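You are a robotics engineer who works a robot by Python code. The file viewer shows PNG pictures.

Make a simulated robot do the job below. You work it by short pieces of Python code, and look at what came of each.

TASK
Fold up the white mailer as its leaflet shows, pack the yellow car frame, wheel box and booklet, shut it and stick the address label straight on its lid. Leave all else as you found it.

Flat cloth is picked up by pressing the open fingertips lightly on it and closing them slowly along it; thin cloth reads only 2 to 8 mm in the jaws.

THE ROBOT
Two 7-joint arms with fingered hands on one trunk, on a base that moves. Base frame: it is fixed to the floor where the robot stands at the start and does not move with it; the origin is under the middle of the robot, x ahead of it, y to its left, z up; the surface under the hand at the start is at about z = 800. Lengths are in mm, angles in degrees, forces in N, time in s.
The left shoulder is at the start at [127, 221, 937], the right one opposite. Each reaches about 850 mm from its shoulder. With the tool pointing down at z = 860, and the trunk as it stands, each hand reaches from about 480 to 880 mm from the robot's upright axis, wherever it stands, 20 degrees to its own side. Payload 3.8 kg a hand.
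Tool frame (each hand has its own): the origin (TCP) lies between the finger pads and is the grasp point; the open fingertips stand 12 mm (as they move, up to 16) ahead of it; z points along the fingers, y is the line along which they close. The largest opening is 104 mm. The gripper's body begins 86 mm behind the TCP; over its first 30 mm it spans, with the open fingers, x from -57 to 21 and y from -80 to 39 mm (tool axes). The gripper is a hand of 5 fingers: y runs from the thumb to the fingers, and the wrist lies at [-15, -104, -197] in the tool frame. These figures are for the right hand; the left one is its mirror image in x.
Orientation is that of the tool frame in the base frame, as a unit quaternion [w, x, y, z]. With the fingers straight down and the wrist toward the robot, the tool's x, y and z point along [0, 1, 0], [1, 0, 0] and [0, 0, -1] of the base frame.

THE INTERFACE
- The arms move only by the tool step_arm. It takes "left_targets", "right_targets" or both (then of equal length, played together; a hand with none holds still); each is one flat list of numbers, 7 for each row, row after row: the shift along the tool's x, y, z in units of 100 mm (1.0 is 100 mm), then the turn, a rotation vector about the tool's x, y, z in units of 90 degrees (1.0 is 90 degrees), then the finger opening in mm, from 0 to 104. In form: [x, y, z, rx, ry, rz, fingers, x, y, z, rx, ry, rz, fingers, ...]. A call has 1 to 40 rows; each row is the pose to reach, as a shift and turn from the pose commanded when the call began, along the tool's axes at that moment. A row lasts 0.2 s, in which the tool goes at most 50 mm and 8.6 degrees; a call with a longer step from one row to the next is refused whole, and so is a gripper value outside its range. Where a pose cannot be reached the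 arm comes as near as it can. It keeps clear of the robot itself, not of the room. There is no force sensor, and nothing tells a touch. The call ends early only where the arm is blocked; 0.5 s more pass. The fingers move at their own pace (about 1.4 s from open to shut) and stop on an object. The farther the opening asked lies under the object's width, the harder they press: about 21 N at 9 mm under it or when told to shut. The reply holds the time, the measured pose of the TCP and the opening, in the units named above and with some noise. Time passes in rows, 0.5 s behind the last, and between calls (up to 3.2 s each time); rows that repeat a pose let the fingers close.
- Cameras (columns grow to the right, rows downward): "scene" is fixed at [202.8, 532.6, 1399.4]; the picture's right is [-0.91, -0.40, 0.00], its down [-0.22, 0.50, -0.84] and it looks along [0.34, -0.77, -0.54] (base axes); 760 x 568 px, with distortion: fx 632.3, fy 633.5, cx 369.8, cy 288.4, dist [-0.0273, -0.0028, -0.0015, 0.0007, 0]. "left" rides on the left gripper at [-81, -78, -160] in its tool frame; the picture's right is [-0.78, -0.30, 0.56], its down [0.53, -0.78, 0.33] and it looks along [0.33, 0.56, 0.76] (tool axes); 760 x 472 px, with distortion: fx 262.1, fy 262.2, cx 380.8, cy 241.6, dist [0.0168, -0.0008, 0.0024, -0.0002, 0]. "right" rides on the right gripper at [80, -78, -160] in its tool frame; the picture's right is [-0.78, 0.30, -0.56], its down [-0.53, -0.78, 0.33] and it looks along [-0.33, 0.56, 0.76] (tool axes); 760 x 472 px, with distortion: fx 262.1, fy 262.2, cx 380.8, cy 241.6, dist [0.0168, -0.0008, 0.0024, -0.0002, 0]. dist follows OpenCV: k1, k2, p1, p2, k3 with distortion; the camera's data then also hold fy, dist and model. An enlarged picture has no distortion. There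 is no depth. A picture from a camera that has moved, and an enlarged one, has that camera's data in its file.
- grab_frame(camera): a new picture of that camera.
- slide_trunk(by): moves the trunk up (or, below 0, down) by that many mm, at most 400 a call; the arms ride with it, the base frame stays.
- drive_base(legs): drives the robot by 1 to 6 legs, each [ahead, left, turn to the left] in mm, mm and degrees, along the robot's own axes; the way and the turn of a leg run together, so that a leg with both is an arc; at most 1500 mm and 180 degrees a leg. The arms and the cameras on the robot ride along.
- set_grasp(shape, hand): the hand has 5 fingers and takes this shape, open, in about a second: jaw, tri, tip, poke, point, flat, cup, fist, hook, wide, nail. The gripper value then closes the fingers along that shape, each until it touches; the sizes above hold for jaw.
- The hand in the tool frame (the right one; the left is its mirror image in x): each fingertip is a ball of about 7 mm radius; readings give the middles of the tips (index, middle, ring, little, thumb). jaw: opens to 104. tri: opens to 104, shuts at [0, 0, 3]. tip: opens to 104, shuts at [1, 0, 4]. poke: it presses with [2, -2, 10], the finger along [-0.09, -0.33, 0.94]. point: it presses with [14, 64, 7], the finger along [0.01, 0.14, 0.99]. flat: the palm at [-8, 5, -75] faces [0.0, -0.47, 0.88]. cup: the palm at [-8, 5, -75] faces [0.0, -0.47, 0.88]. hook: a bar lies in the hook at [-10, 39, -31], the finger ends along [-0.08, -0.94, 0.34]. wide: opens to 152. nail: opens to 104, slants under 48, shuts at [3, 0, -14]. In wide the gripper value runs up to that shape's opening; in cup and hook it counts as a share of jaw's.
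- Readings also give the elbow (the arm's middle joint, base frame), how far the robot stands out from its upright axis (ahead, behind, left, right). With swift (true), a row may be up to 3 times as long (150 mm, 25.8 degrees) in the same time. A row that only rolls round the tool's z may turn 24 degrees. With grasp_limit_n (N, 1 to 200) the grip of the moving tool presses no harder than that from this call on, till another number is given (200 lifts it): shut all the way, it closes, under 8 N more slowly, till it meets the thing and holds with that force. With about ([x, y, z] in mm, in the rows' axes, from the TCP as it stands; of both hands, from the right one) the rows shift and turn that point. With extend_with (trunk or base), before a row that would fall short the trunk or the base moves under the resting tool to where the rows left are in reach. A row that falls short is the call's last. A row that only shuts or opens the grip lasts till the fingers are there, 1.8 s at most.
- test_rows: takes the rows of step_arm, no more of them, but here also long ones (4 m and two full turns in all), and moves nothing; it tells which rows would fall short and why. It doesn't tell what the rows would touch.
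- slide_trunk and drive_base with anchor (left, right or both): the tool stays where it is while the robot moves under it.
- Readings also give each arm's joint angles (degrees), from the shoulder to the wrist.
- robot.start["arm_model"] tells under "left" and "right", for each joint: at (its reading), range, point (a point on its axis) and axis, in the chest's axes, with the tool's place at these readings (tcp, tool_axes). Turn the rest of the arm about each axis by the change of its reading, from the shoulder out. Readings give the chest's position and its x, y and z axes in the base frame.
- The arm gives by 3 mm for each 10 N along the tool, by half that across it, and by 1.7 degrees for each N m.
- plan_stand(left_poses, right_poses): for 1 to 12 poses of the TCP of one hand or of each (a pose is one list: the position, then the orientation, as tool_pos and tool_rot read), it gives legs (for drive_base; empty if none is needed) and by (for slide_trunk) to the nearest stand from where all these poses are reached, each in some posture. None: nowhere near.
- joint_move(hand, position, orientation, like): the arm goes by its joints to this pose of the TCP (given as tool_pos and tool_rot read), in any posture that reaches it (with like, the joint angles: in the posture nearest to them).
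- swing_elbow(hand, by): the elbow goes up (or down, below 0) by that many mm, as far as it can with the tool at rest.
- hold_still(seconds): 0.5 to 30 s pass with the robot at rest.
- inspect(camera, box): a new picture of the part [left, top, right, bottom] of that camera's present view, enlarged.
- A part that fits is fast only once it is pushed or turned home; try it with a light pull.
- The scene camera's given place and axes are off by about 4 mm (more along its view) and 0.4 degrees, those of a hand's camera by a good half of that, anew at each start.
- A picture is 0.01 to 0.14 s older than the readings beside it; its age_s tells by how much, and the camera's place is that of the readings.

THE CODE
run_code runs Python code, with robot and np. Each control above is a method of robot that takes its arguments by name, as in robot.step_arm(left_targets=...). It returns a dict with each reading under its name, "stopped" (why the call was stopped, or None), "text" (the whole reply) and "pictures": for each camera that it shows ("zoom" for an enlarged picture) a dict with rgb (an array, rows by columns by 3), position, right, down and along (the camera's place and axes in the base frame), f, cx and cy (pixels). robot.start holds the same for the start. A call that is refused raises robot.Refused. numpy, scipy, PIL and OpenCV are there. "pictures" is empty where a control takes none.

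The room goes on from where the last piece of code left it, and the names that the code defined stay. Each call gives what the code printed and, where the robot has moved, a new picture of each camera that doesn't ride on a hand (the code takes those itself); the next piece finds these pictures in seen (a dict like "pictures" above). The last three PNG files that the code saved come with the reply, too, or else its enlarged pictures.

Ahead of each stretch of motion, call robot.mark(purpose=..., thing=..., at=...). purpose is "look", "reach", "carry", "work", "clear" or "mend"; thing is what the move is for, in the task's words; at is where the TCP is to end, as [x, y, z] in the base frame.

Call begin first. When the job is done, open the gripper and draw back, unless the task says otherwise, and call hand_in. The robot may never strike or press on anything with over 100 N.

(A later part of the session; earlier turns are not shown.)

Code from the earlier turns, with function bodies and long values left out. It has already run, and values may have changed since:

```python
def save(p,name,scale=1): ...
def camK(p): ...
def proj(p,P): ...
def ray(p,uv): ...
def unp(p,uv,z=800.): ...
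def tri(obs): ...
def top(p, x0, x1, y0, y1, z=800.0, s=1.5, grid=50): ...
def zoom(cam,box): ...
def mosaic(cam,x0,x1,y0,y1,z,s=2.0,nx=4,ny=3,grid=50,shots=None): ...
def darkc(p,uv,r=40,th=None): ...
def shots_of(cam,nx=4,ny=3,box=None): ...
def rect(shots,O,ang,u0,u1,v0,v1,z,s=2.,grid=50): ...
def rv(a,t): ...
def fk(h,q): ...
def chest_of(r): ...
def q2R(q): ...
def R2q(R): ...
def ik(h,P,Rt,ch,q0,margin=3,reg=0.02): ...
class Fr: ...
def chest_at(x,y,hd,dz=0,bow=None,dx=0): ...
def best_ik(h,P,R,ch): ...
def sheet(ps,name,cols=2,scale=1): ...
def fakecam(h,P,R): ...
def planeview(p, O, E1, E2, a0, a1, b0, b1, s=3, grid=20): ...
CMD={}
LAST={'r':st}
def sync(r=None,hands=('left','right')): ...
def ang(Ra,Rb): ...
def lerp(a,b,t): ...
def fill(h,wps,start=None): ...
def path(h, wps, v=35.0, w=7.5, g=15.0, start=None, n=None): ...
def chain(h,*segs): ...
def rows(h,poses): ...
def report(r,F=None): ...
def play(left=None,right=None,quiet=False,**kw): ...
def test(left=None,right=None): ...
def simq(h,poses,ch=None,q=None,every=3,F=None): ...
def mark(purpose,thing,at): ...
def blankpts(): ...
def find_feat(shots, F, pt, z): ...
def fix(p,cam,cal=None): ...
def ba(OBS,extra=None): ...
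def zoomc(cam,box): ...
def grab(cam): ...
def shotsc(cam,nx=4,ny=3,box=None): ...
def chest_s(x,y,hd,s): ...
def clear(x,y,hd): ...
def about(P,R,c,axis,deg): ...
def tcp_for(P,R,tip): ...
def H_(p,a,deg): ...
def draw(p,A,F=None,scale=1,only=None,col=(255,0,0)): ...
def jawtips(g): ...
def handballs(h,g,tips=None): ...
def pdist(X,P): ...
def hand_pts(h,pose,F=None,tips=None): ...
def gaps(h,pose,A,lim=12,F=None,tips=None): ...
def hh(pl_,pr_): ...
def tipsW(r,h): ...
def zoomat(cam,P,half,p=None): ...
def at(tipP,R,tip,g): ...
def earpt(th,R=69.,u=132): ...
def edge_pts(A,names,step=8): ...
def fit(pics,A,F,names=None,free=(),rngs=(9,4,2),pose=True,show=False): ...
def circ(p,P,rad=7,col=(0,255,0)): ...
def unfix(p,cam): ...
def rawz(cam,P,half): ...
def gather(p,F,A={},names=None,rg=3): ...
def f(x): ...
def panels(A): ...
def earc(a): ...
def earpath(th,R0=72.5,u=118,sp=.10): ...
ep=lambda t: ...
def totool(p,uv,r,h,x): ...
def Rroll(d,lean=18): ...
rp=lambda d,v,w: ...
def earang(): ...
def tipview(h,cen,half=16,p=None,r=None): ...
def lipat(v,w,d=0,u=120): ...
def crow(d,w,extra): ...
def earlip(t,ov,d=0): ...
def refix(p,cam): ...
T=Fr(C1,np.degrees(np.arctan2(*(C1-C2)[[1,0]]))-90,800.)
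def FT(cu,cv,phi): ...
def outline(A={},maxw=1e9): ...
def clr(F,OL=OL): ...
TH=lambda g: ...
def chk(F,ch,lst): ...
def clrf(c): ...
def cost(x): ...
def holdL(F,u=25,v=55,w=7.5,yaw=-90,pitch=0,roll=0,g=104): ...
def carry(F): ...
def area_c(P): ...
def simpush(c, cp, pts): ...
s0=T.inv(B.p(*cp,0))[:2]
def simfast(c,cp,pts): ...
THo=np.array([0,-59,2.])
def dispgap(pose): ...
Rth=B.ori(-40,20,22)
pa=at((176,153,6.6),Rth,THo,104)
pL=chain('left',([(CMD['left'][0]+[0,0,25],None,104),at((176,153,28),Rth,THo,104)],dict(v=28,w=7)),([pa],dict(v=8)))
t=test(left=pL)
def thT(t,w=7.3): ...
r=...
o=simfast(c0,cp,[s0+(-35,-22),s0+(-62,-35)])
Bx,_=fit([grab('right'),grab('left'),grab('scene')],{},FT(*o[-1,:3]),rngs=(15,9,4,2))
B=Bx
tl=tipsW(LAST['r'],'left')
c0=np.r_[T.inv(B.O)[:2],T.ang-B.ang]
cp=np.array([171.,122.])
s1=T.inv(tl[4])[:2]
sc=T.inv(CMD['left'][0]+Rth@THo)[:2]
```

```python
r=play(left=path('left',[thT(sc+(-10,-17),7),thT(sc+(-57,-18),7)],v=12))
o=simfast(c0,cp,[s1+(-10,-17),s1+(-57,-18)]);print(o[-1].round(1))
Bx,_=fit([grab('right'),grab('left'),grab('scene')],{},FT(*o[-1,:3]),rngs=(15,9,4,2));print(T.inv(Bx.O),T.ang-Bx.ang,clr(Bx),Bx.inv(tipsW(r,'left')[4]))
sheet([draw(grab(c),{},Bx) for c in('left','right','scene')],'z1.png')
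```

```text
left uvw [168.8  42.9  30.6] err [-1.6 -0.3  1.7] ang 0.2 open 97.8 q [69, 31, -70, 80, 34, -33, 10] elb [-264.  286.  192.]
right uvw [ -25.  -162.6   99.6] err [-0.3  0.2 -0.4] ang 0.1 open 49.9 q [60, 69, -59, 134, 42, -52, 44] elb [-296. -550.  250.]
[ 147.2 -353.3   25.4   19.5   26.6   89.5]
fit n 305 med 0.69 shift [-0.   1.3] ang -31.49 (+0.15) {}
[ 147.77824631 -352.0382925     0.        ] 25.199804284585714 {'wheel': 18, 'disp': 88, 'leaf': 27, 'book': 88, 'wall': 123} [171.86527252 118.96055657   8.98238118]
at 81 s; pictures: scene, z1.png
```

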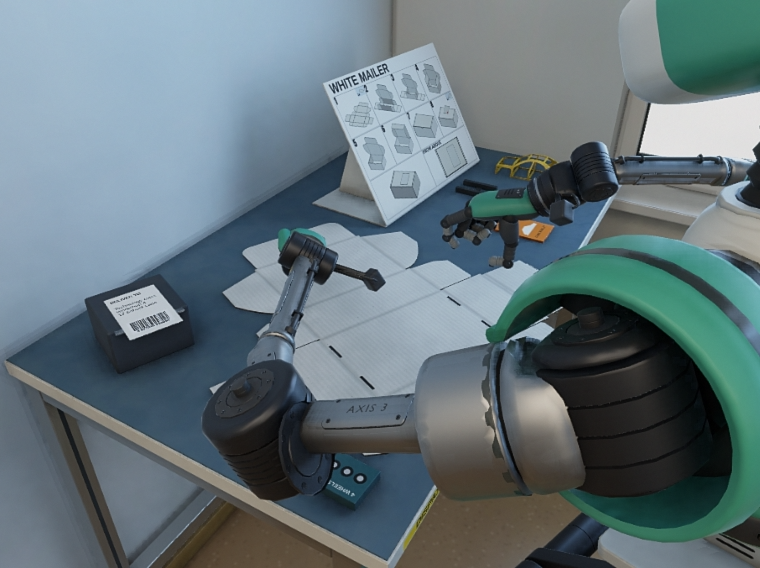

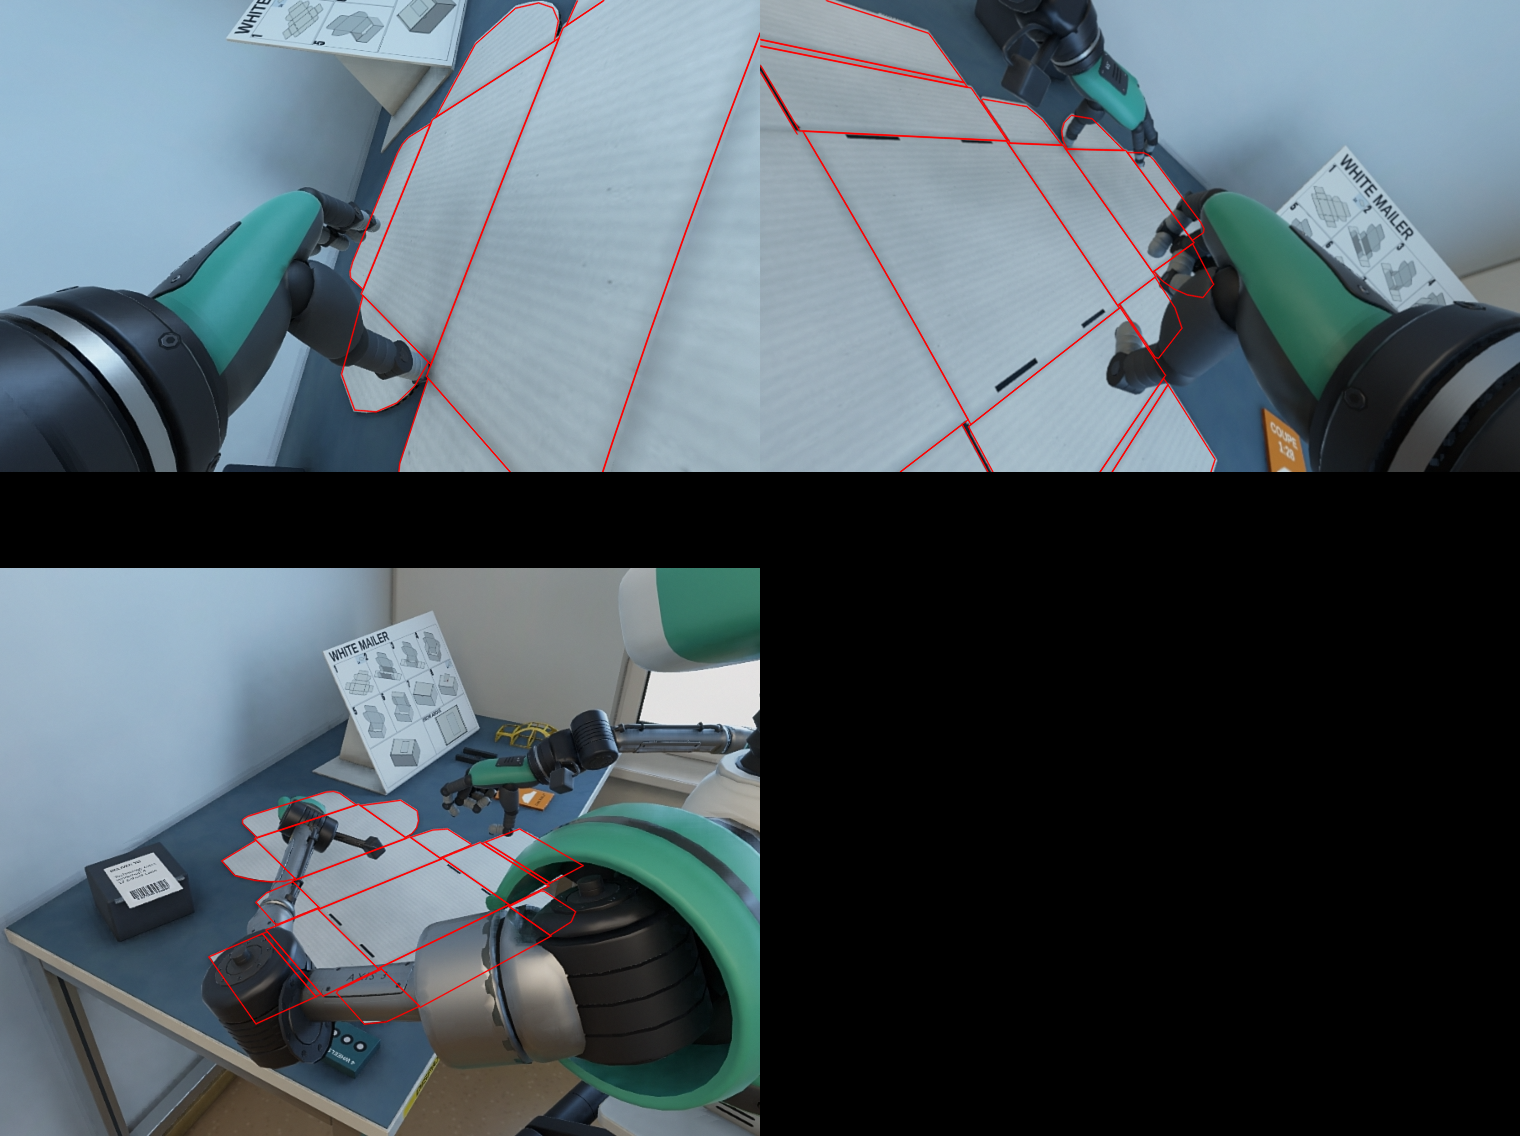

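```python
B=Bx
mark('clear','white mailer',CMD['left'][0]+[0,0,35])
r=play(left=path('left',[(CMD['left'][0]+[0,0,35]-B.R[:,0]*5,None,104)],v=14),quiet=True)
mark('reach','white mailer',B.p(25,55,10))
r=robot.drive_base(legs=[[-90,8,0]]);LAST['r']=r;sync(r)
r=robot.set_grasp(shape='jaw',hand='right');LAST['r']=r;CMD['right']=(CMD['right'][0],CMD['right'][1],104.);report(r)
B,_=fit([grab('right'),grab('left'),grab('scene')],{},B);print(T.inv(B.O),T.ang-B.ang,r['robot x, y, heading'])
def wallpt(th,rad,off,v): t=np.radians(th);return (-79.3-rad*np.cos(t)-off*np.sin(t),v,1.5+rad*np.sin(t)-off*np.cos(t))
def fw(th,off=9.5,v=-95,rad=72,g=70): return at(wallpt(th,rad,off,v),B.ori(32,np.interp(th,[0,90,135],[32,2,-8])),TH(g),g)
Rf=B.ori(32,32)
app=chain('right',([at((-188,-108,25),Rf,TH(70),70)],dict(v=25,w=7)),([at((-188,-108,-17),Rf,TH(70),70),at((-153,-95,-17),Rf,TH(70),70)],dict(v=14)))
arc=path('right',[fw(t) for t in list(range(0,111,10))+[118]],start=app[-1],v=12)
pL=chain('left',([holdL(B,w=30)],dict(v=22,w=7)),([holdL(B,w=9)],dict(v=7)))
test(left=pL,right=app+arc);simq('right',app+arc,every=5)
for t in(0,20,45,70,90,118):print(t,gaps('right',fw(t),{'F':t}),hh(pL[-1],fw(t))[0],gaps('left',pL[-1],{'F':t},lim=20))
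```

```text
left uvw [114.9  82.3  64.9] err [-1.1 -0.5  0.6] ang 0.0 open 98.3 q [72, 33, -70, 85, 37, -36, 11] elb [-306.  349.  208.]
right uvw [ -78.5 -118.6   99.2] err [-1.2 -1.1  0. ] ang 0.1 open 99.1 q [60, 69, -59, 134, 42, -52, 44] elb [-360. -500.  248.]
fit n 517 med 0.48 shift [-0.8 -0.9] ang -31.62 (-0.13) {}
[ 146.68840634 -352.47287817    0.        ] 25.324833631090982 [-51.8, 64.8, -26.6]
right hand would fall short: row 3, 4, 5 (row 3: joint 4 at its end (1 is at the shoulder); short by 13.0 mm and 2.0 degrees; another posture of the arm reaches the last pose; with extend_with the robot looks for a place from which the rows are in reach)
left fingertips at the last pose, as now bent (base frame): [[465.0, -217.0, 806.0], [480.0, -226.0, 805.0], [493.0, -235.0, 809.0], [508.0, -241.0, 828.0], [532.0, -120.0, 808.0]]
right fingertips at the last pose, as now bent (base frame): [[454.0, -249.0, 863.0], [450.0, -268.0, 861.0], [449.0, -283.0, 865.0], [448.0, -298.0, 882.0], [339.0, -256.0, 872.0]]
0 [54, 71, -60, 139, 30, -48, 52] 0.0 0.0 [-373. -506.  244.]
1 [43, 71, -56, 141, 17, -45, 57] 5.4 0.8 [-389. -508.  231.]
2 [23, 68, -44, 141, 5, -40, 58] 16.3 2.3 [-417. -505.  199.]
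3 [0, 60, -31, 141, -11, -33, 57] 21.0 3.1 [-469. -491.  157.]
4 [-4, 56, -28, 141, -11, -34, 52] 13.9 2.0 [-486. -482.  144.]
5 [-7, 54, -27, 141, -12, -34, 50] 6.4 0.9 [-497. -477.  137.]
10 [5, 51, -33, 136, -5, -38, 46] 0.0 0.0 [-463. -461.  120.]
15 [32, 46, -37, 134, 28, -68, 33] 0.0 0.0 [-369. -436.  129.]
20 [50, 35, -40, 114, 42, -83, 24] 0.0 0.0 [-298. -383.  143.]
22 [54, 32, -42, 106, 43, -85, 20] 0.0 0.0 [-281. -366.  149.]
0 {'th-F': -7, 'th-table': -16} 107 {'f2-base': -2, 'f1-base': -6, 'f0-base': -5, 'f3-base': 17, 'th-base': -4, 'f2-K': 18, 'f3-K': 20, 'th-SL': 1, 'f2-table': 2, 'f1-table': -2, 'f0-table': -2, 'th-table': -1}
20 {'th-F': -9, 'th-table': 9} 102 {'f2-base': -2, 'f1-base': -6, 'f0-base': -5, 'f3-base': 17, 'th-base': -4, 'f2-K': 18, 'f3-K': 20, 'th-SL': 1, 'f2-table': 2, 'f1-table': -2, 'f0-table': -2, 'th-table': -1}
45 {'th-F': -8} 88 {'f2-base': -2, 'f1-base': -6, 'f0-base': -5, 'f3-base': 17, 'th-base': -4, 'f2-K': 18, 'f3-K': 20, 'th-SL': 1, 'f2-table': 2, 'f1-table': -2, 'f0-table': -2, 'th-table': -1}
70 {'th-F': -5} 69 {'f2-base': -2, 'f1-base': -6, 'f0-base': -5, 'f3-base': 17, 'th-base': -4, 'f2-K': 18, 'f3-K': 20, 'th-SL': 1, 'f2-table': 2, 'f1-table': -2, 'f0-table': -2, 'th-table': -1}
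90 {'th-F': -1} 52 {'f2-base': -2, 'f1-base': -6, 'f0-base': -5, 'f3-base': 17, 'th-base': -4, 'f2-K': 18, 'f3-K': 20, 'th-SL': 1, 'f2-table': 2, 'f1-table': -2, 'f0-table': -2, 'th-table': -1}
118 {'th-F': 0} 31 {'f2-base': -2, 'f1-base': -6, 'f0-base': -5, 'f3-base': 17, 'th-base': -4, 'f2-K': 18, 'f3-K': 20, 'th-SL': 1, 'f2-table': 2, 'f1-table': -2, 'f0-table': -2, 'th-table': -1}
at 85 s; pictures: scene
```

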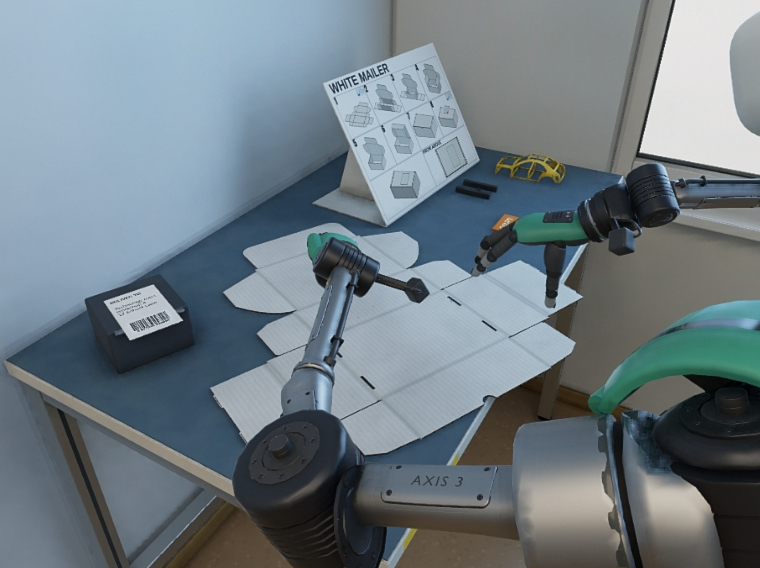

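```python
def fw(th,off=9.5,v=-95,rad=76,g=70): return at(wallpt(th,rad,off,v),B.ori(np.interp(th,[0,60,118],[50,35,25]),np.interp(th,[0,90,135],[30,2,-8])),TH(g),g)
Rf=B.ori(50,30)
app=chain('right',([at((-170,-135,50),B.ori(55,22),TH(70),70),at((-183,-135,12),B.ori(55,26),TH(70),70)],dict(v=25,w=7)),([at((-183,-130,-16),Rf,TH(70),70),at((-157,-100,-16),Rf,TH(70),70)],dict(v=14)))
arc=path('right',[fw(t) for t in list(range(0,111,10))+[118]],start=app[-1],v=12)
pL=chain('left',([holdL(B,v=60,w=30)],dict(v=22,w=7)),([holdL(B,v=60,w=9)],dict(v=7)))
t=test(left=pL,right=app+arc);print([min(gaps('right',p,{},lim=99).get('th-'+k,99) for k in('F','FR')) for p in app],[min(hh(pL[min(i,len(pL)-1)],p)[0] for i,p in enumerate(app+arc))])
if t.startswith('every'):
    mark('reach','white mailer',app[-1][0])
    r=play(left=pL,right=app);print(B.inv(tipsW(r,'right')).round(1))
    sheet([draw(grab(c),{}) for c in('left','right')],'z1.png')
```

```text
every row is in reach
left fingertips at the last pose, as now bent (base frame): [[468.0, -213.0, 806.0], [482.0, -222.0, 805.0], [496.0, -230.0, 809.0], [511.0, -237.0, 828.0], [535.0, -116.0, 808.0]]
right fingertips at the last pose, as now bent (base frame): [[456.0, -262.0, 867.0], [449.0, -281.0, 865.0], [447.0, -296.0, 868.0], [443.0, -310.0, 885.0], [340.0, -255.0, 876.0]]
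[61, 52, 43, 27, 12, 9, 13, 2, -6, -9] [41]
left uvw [24.8 58.5 13.6] err [-0.2 -1.5  4.6] ang 0.8 open 97.8 q [81, 20, -73, 54, 105, -71, -69] elb [-266.  292.  233.]
right uvw [-138.1  -72.     7.9] err [-4.2  0.5  0.2] ang 0.3 open 71.0 q [31, 69, -58, 131, 5, -18, 51] elb [-406. -505.  203.]
[[-117.9  -39.    25.4]
 [-105.6  -49.3   25.3]
 [ -93.8  -62.1   28.2]
 [ -83.9  -74.7   42.2]
 [-161.1  -99.1  -15.9]]
at 88 s; pictures: scene, z1.png
```

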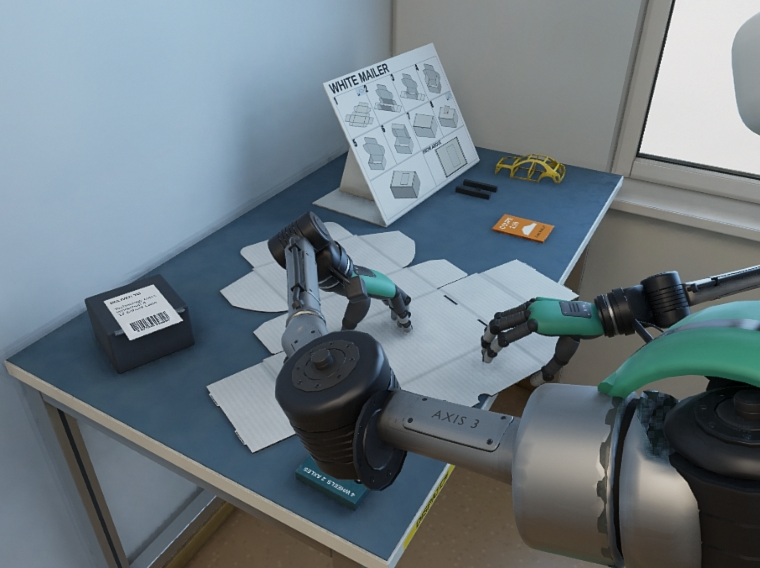

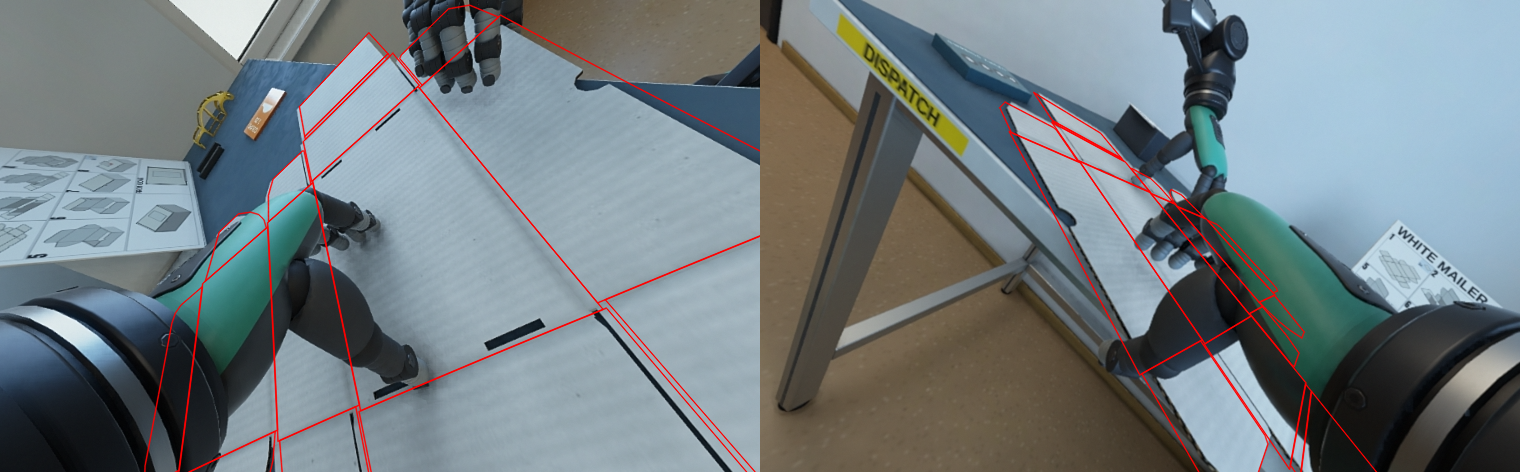

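```python
B,A=fit([grab('right'),grab('left'),grab('scene')],{},B,free=['F'],rngs=(12,7,4,2));tw=tipsW(r,'right');print(B.inv(tw[4]))
sheet([draw(circ(zoomat(c,tw[4],h),tw[4]),A) for c,h in(('right',50),('scene',70))],'z1.png')
```

```text
fit n 403 med 0.46 shift [6.8 2.5] ang -31.47 (+0.14) {'F': np.float64(0.3)}
[-168.13605523 -101.100997    -15.93253575]
at 89 s; pictures: z1.png
```

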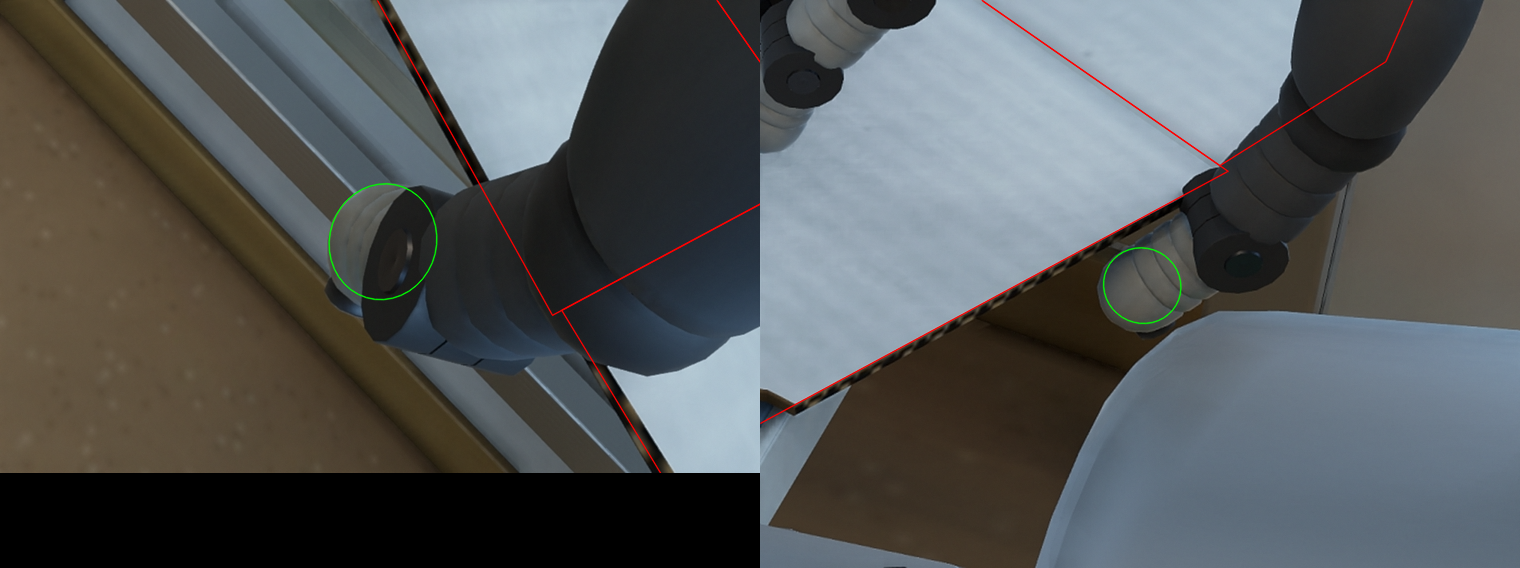

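```python
def fw(th,off=9.5,v=-95,g=70): return at(wallpt(th,np.interp(th,[0,15,40],[86,82,72]),off,v),B.ori(np.interp(th,[0,20,60,118],[48,40,35,25]),np.interp(th,[0,10,40,90,135],[36,40,38,2,-8])),TH(g),g)
arc1=path('right',[fw(t) for t in (0,5,10,20,30,40,50,55)],v=10,w=5);t=test(right=arc1)
if t.startswith('every'):
    mark('work','white mailer',fw(118)[0])
    r=play(right=arc1);A={'F':55}
    B,A=fit([grab('right'),grab('left'),grab('scene')],A,B,free=['F','FL','FR'],rngs=(9,5,3,2))
    sheet([draw(grab(c),A) for c in('left','right')],'z1.png')
```

```text
every row is in reach
right fingertips at the last pose, as now bent (base frame): [[374.0, -207.0, 894.0], [375.0, -224.0, 894.0], [375.0, -240.0, 896.0], [372.0, -256.0, 910.0], [298.0, -218.0, 856.0]]
left uvw [19.3 56.3 13.4] err [ 0.9 -1.2  4.4] ang 1.4 open 96.1 q [81, 20, -73, 55, 105, -71, -69] elb [-270.  288.  233.]
right uvw [-100.6  -73.9   77.2] err [-2.4 -0.5  0.3] ang 0.3 open 67.3 q [36, 62, -49, 137, 16, -44, 49] elb [-388. -488.  186.]
fit n 274 med 0.49 shift [ 4.7 -2.5] ang -29.89 (+1.58) {'F': np.float64(50.2), 'FL': np.float64(5.3), 'FR': np.float64(2.3)}
at 92 s; pictures: scene, z1.png
```

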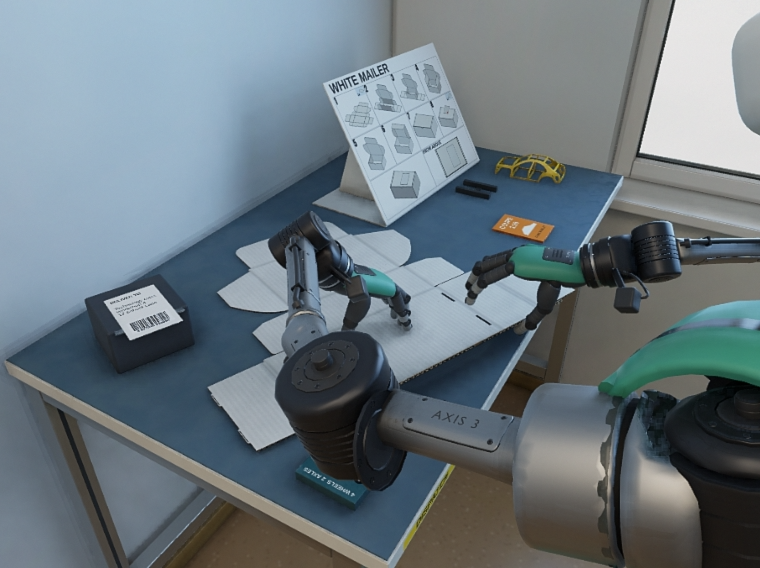

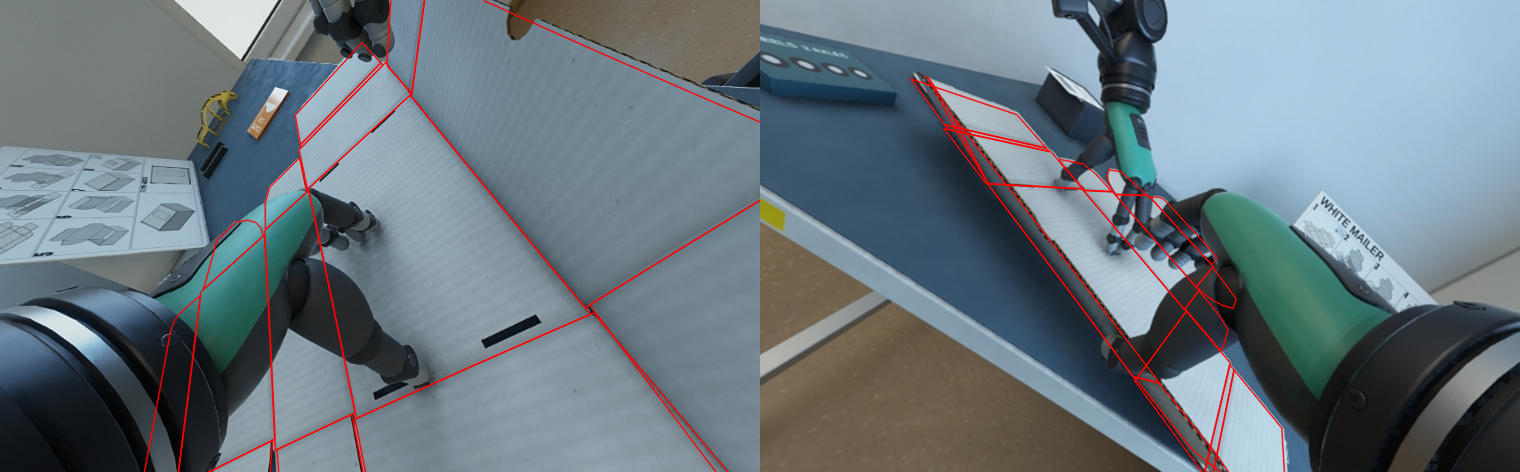

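```python
tw=tipsW(r,'right');print(B.inv(tw[4]),wallpt(50,72,9.5,-95));z1=draw(circ(zoomat('right',tw[4],50),tw[4]),A);z2=draw(circ(zoomat('scene',tw[4],70),tw[4]),A)
P,R,g=CMD['left']
arc2=path('right',[fw(t,v=-90) for t in (60,70,80,90,100,110,118)],v=11,w=6)
r=play(right=arc2,left=path('left',[(P+[0,0,-1.5],R,g)],n=1));A={'F':116}
B,A=fit([grab('right'),grab('left'),grab('scene')],A,B,free=['F'],rngs=(12,6,3,2))
sheet([z1,z2]+[draw(grab(c),A) for c in('left','right')],'z1.png')
```

```text
[-135.36192696  -88.38809194   56.93438983] (np.float64(-132.85813010706113), -95, np.float64(50.548717612544294))
left uvw [15.5 58.  12.9] err [ 0.2 -1.6  5.4] ang 1.4 open 104.0 q [81, 20, -73, 55, 105, -71, -69] elb [-266.  301.  230.]
right uvw [-17.1 -70.8  71.1] err [-2.3  1.   2.2] ang 0.2 open 69.8 q [66, 38, -56, 103, 49, -78, 32] elb [-285. -380.  197.]
fit n 362 med 0.49 shift [0.9 0.7] ang -29.53 (+0.36) {'F': np.float64(110.3)}
at 94 s; pictures: scene, z1.png
```

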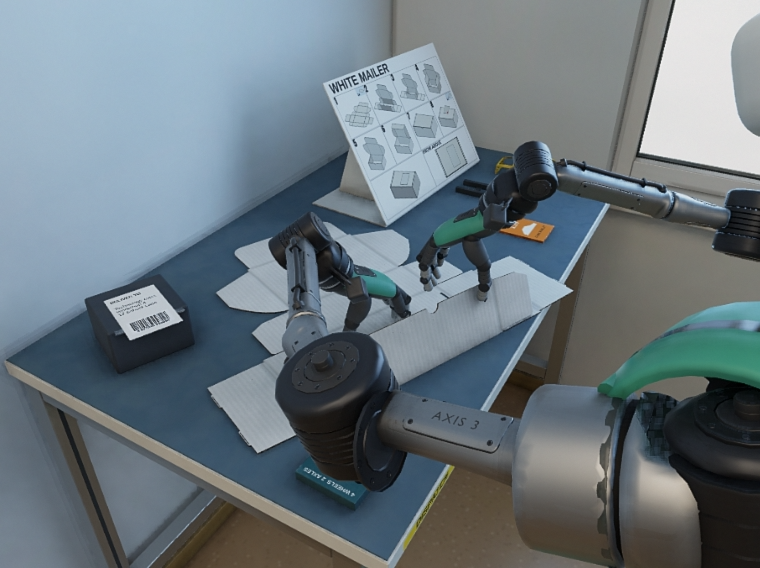

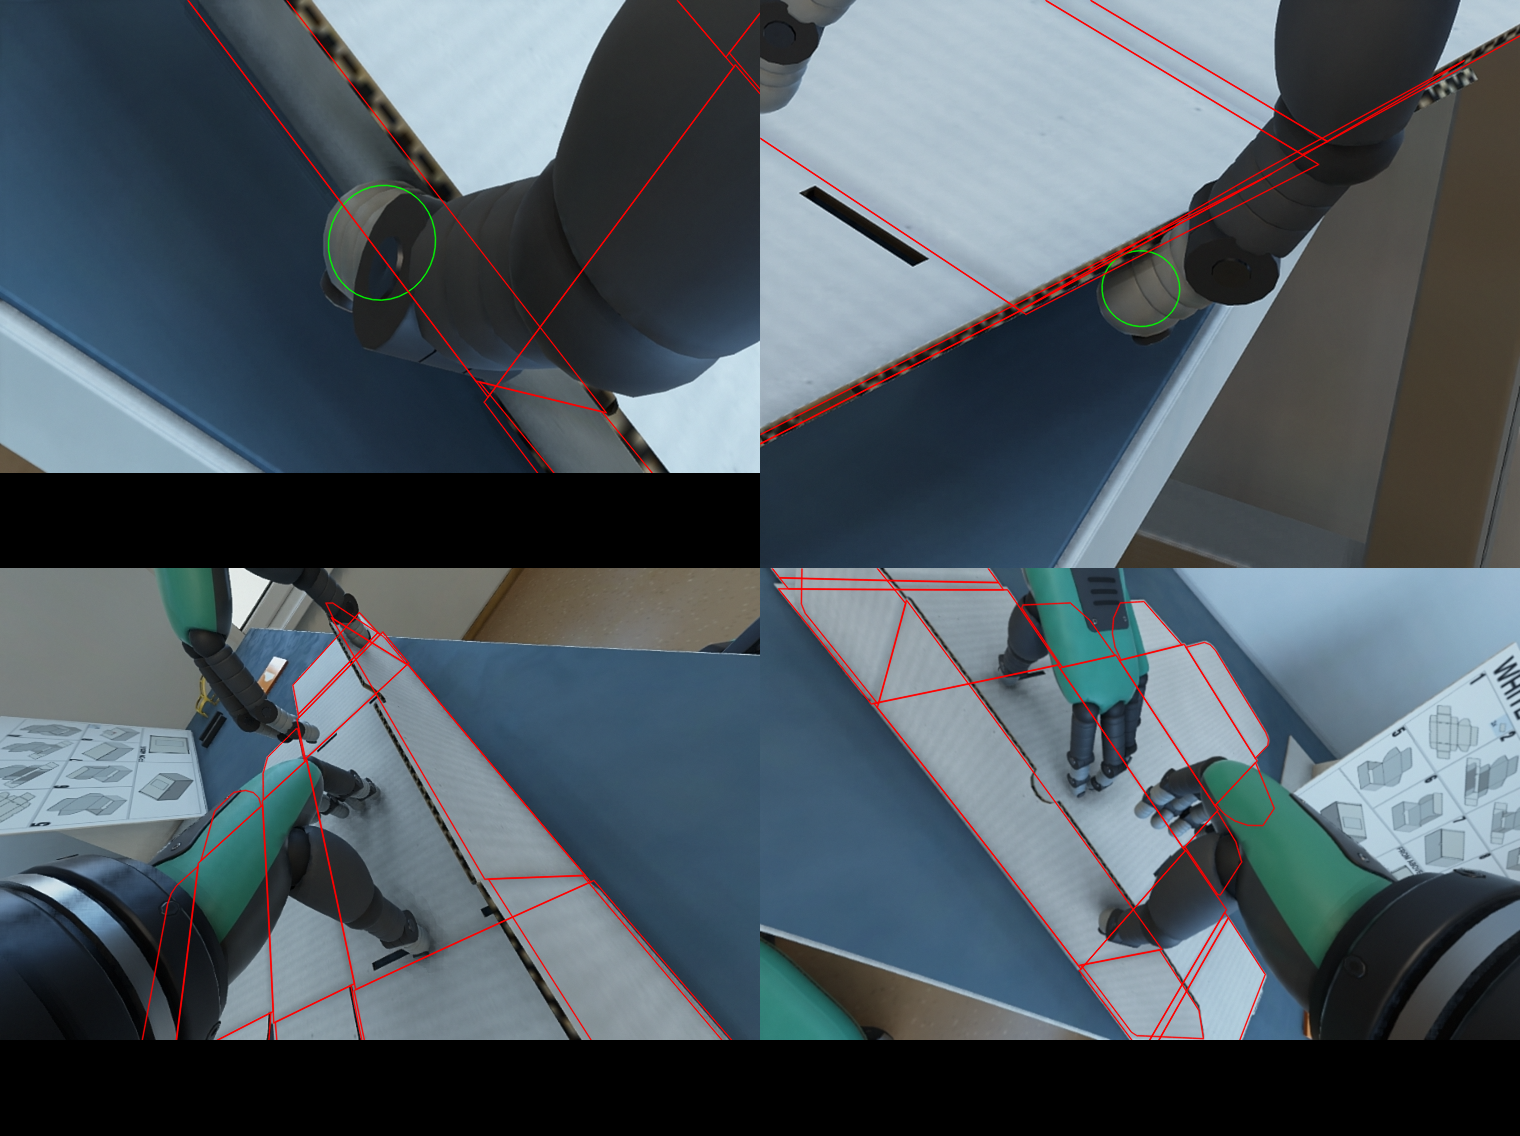

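```python
r=play(right=path('right',[fw(t,v=-90) for t in (110,100,90,80,72)],v=14,w=7));A={'F':75}
def wallang(name,guess,cams=('left','right','scene')):
    out=[]
    for a in guess:
        _,A2=fit([grab(c) for c in cams],{**AA,name:a},B,names={'F':['F','FL','FR'],'K':['KL','KR','WL','WR','T']}[name],free=[name],pose=False,rngs=(8,4,2));out.append(A2[name])
    return out
AA={}
print(wallang('F',(70,85)))
sheet([draw(grab(c),{'F':75}) for c in('left','right')],'z1.png')
```

```text
left uvw [15.  57.1 13.1] err [ 0.3 -1.7  5.6] ang 1.5 open 96.9 q [81, 20, -73, 55, 105, -71, -69] elb [-268.  299.  228.]
right uvw [-79.4 -67.1  82.9] err [-3.1  0.6  2.3] ang 0.3 open 71.7 q [52, 54, -52, 128, 37, -58, 38] elb [-360. -442.  186.]
fit n 30 med 0.62 shift [ 0. -0.] ang -29.53 (+0.00) {'F': np.float64(70.1)}
fit n 6 med 0.11 shift [ 0. -0.] ang -29.53 (+0.00) {'F': np.float64(80.3)}
[np.float64(70.06213829724105), np.float64(80.3147418640243)]
at 97 s; pictures: scene, z1.png
```

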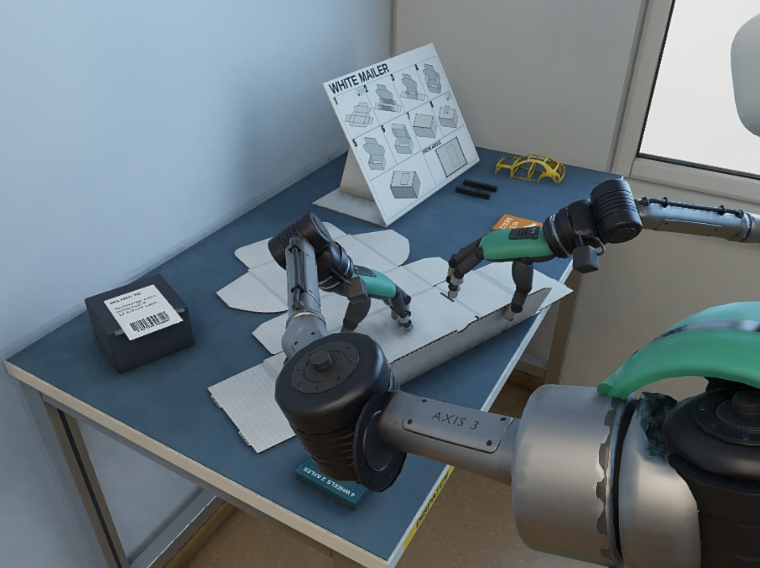

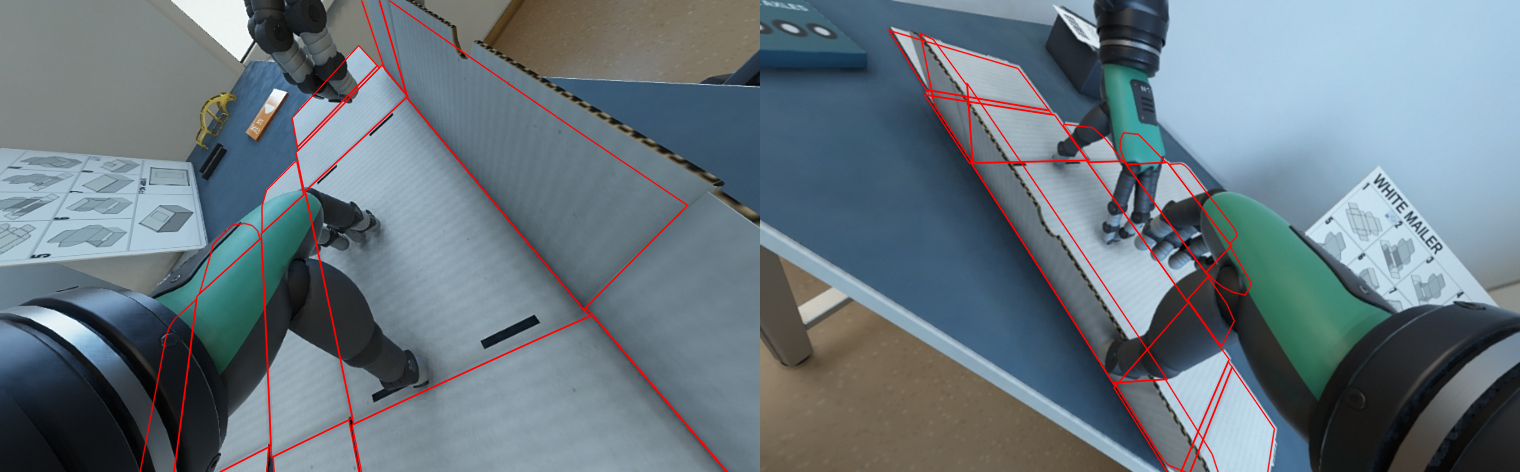

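```python
import inspect as _i
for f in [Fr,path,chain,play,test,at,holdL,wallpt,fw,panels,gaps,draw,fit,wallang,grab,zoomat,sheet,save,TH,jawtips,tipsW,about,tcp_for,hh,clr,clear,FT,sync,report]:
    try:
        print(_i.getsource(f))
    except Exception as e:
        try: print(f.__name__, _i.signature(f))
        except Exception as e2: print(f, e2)
print(AA)
ps=grab('scene');pl=grab('left');pr=grab('right')
save(ps['rgb'],'s.png') if False else None
```

```text
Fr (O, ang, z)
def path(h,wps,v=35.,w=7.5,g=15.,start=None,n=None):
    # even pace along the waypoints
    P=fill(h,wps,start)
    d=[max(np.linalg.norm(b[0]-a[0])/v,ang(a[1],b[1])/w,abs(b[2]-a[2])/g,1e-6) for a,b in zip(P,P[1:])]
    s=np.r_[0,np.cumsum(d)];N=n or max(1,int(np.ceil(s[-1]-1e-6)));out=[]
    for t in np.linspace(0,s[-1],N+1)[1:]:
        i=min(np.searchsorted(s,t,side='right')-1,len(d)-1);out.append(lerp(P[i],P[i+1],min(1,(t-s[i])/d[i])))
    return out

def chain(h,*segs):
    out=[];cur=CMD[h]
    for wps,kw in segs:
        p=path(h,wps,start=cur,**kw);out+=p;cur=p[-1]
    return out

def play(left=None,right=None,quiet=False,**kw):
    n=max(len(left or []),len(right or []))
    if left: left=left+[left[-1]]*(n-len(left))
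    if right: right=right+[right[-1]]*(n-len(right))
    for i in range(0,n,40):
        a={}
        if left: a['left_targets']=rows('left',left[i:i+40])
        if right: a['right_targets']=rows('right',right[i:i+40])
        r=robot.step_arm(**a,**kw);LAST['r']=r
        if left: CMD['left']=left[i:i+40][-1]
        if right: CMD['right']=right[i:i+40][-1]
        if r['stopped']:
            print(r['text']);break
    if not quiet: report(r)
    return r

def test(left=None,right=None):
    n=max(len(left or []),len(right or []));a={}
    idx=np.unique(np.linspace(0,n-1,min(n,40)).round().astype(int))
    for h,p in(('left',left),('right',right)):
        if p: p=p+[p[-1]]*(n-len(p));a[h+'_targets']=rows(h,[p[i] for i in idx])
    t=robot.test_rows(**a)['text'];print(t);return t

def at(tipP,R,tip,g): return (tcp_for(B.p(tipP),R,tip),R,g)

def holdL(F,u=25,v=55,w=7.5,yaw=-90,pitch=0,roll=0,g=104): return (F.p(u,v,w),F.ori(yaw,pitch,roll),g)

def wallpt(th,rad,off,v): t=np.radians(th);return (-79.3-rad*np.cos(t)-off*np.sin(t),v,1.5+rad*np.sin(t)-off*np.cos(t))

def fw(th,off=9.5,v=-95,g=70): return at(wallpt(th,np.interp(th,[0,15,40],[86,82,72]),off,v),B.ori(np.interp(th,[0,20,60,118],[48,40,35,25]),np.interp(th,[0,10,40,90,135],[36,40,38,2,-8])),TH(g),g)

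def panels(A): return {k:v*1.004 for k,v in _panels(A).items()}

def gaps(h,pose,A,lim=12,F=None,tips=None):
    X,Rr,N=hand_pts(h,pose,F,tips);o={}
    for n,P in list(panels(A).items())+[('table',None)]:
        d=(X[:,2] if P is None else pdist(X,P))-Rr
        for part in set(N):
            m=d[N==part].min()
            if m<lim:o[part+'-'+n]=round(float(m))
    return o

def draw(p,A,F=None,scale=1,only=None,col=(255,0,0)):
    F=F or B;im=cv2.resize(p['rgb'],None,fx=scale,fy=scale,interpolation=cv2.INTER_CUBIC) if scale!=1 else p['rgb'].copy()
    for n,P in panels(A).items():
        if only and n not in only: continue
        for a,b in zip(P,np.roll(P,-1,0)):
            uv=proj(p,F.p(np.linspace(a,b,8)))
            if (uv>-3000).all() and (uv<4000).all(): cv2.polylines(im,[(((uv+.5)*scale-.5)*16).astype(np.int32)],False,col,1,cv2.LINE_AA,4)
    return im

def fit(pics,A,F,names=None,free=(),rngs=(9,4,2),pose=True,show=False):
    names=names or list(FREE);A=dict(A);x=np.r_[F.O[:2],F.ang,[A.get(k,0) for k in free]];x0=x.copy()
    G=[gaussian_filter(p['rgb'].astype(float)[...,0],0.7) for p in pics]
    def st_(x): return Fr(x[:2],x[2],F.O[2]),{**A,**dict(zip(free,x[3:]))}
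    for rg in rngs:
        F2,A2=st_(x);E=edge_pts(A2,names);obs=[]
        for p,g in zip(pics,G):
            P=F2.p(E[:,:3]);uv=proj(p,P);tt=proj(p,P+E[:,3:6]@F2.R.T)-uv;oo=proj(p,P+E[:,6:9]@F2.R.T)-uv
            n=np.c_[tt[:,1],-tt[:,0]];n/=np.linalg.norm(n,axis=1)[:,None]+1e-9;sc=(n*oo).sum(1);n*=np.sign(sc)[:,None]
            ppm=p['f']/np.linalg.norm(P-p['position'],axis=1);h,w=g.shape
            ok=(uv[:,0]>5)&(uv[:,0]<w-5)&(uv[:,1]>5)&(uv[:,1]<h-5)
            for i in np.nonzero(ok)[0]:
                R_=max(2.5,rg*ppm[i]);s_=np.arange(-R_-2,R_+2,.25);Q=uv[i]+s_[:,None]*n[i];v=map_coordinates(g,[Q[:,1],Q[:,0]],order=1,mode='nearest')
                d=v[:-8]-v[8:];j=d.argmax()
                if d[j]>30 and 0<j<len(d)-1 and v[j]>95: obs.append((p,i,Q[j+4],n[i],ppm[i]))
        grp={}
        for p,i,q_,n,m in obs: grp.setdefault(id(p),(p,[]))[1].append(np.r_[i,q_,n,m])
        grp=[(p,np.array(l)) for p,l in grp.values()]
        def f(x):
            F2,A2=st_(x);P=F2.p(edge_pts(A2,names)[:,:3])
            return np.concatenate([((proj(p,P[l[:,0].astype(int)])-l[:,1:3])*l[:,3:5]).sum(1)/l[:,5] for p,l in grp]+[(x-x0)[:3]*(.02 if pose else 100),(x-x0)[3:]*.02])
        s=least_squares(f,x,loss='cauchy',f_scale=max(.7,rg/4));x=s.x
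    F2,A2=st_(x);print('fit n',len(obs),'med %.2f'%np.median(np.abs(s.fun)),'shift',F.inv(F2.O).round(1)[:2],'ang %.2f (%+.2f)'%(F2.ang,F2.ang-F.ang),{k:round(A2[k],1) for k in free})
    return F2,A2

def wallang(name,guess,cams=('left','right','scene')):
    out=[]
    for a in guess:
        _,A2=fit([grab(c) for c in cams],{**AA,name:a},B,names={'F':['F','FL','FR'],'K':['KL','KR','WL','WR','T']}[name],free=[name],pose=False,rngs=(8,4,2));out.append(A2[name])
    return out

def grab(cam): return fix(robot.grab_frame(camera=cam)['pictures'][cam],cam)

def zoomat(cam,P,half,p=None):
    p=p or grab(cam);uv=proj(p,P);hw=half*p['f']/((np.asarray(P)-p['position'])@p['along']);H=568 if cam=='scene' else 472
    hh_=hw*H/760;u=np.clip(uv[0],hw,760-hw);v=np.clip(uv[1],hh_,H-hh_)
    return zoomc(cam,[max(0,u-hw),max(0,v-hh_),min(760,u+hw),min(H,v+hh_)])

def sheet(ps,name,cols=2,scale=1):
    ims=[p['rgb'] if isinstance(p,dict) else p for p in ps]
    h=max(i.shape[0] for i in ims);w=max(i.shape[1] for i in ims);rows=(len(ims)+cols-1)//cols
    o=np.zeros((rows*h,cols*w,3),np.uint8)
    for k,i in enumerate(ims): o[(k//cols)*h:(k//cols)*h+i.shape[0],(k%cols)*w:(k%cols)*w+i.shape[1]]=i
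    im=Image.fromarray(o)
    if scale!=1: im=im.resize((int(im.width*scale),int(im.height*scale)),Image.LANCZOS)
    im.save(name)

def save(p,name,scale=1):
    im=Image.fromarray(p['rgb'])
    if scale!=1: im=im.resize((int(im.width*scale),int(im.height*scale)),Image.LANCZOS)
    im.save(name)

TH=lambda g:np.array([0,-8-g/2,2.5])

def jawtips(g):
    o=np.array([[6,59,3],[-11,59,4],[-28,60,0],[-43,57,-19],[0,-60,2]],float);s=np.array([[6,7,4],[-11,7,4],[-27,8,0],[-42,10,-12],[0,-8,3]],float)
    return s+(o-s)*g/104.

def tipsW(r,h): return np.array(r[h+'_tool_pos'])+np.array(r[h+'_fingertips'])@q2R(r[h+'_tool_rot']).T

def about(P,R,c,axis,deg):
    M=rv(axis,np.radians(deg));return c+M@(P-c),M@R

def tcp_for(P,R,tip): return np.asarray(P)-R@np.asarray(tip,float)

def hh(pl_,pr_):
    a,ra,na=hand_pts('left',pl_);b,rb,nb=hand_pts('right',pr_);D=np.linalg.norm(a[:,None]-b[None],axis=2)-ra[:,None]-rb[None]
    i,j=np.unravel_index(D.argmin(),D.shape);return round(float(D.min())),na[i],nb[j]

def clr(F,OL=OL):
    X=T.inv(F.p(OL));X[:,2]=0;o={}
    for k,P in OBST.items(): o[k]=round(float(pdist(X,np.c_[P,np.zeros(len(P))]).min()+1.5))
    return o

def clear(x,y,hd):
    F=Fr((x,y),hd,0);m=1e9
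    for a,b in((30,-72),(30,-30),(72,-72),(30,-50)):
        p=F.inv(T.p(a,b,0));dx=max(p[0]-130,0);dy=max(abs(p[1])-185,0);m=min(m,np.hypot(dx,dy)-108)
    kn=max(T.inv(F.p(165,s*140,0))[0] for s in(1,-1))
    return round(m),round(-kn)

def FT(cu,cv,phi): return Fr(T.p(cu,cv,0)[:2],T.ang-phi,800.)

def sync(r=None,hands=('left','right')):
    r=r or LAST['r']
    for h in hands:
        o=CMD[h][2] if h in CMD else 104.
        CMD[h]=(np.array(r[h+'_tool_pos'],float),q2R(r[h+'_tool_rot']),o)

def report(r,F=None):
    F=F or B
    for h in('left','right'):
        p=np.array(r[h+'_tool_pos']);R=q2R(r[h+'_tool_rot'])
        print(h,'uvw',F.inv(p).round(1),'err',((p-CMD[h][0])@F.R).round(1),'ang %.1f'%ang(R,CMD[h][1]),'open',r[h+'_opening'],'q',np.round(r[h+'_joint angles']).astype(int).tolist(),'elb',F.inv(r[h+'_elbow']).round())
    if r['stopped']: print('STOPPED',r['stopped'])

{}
at 97 s; pictures: none, as the robot has not moved
```

```python
ps=grab('scene');pl=grab('left');pr=grab('right')
save(ps,'s.png',1.5)
sheet([pl,pr],'h.png',2)
z=zoomat('scene',B.p(0,0,30),330);save(z,'z.png')
report(LAST['r'])
```

```text
left uvw [15.  57.1 13.1] err [ 0.3 -1.7  5.6] ang 1.5 open 96.9 q [81, 20, -73, 55, 105, -71, -69] elb [-268.  299.  228.]
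right uvw [-79.4 -67.1  82.9] err [-3.1  0.6  2.3] ang 0.3 open 71.7 q [52, 54, -52, 128, 37, -58, 38] elb [-360. -442.  186.]
at 97 s; pictures: s.png, h.png, z.png
```

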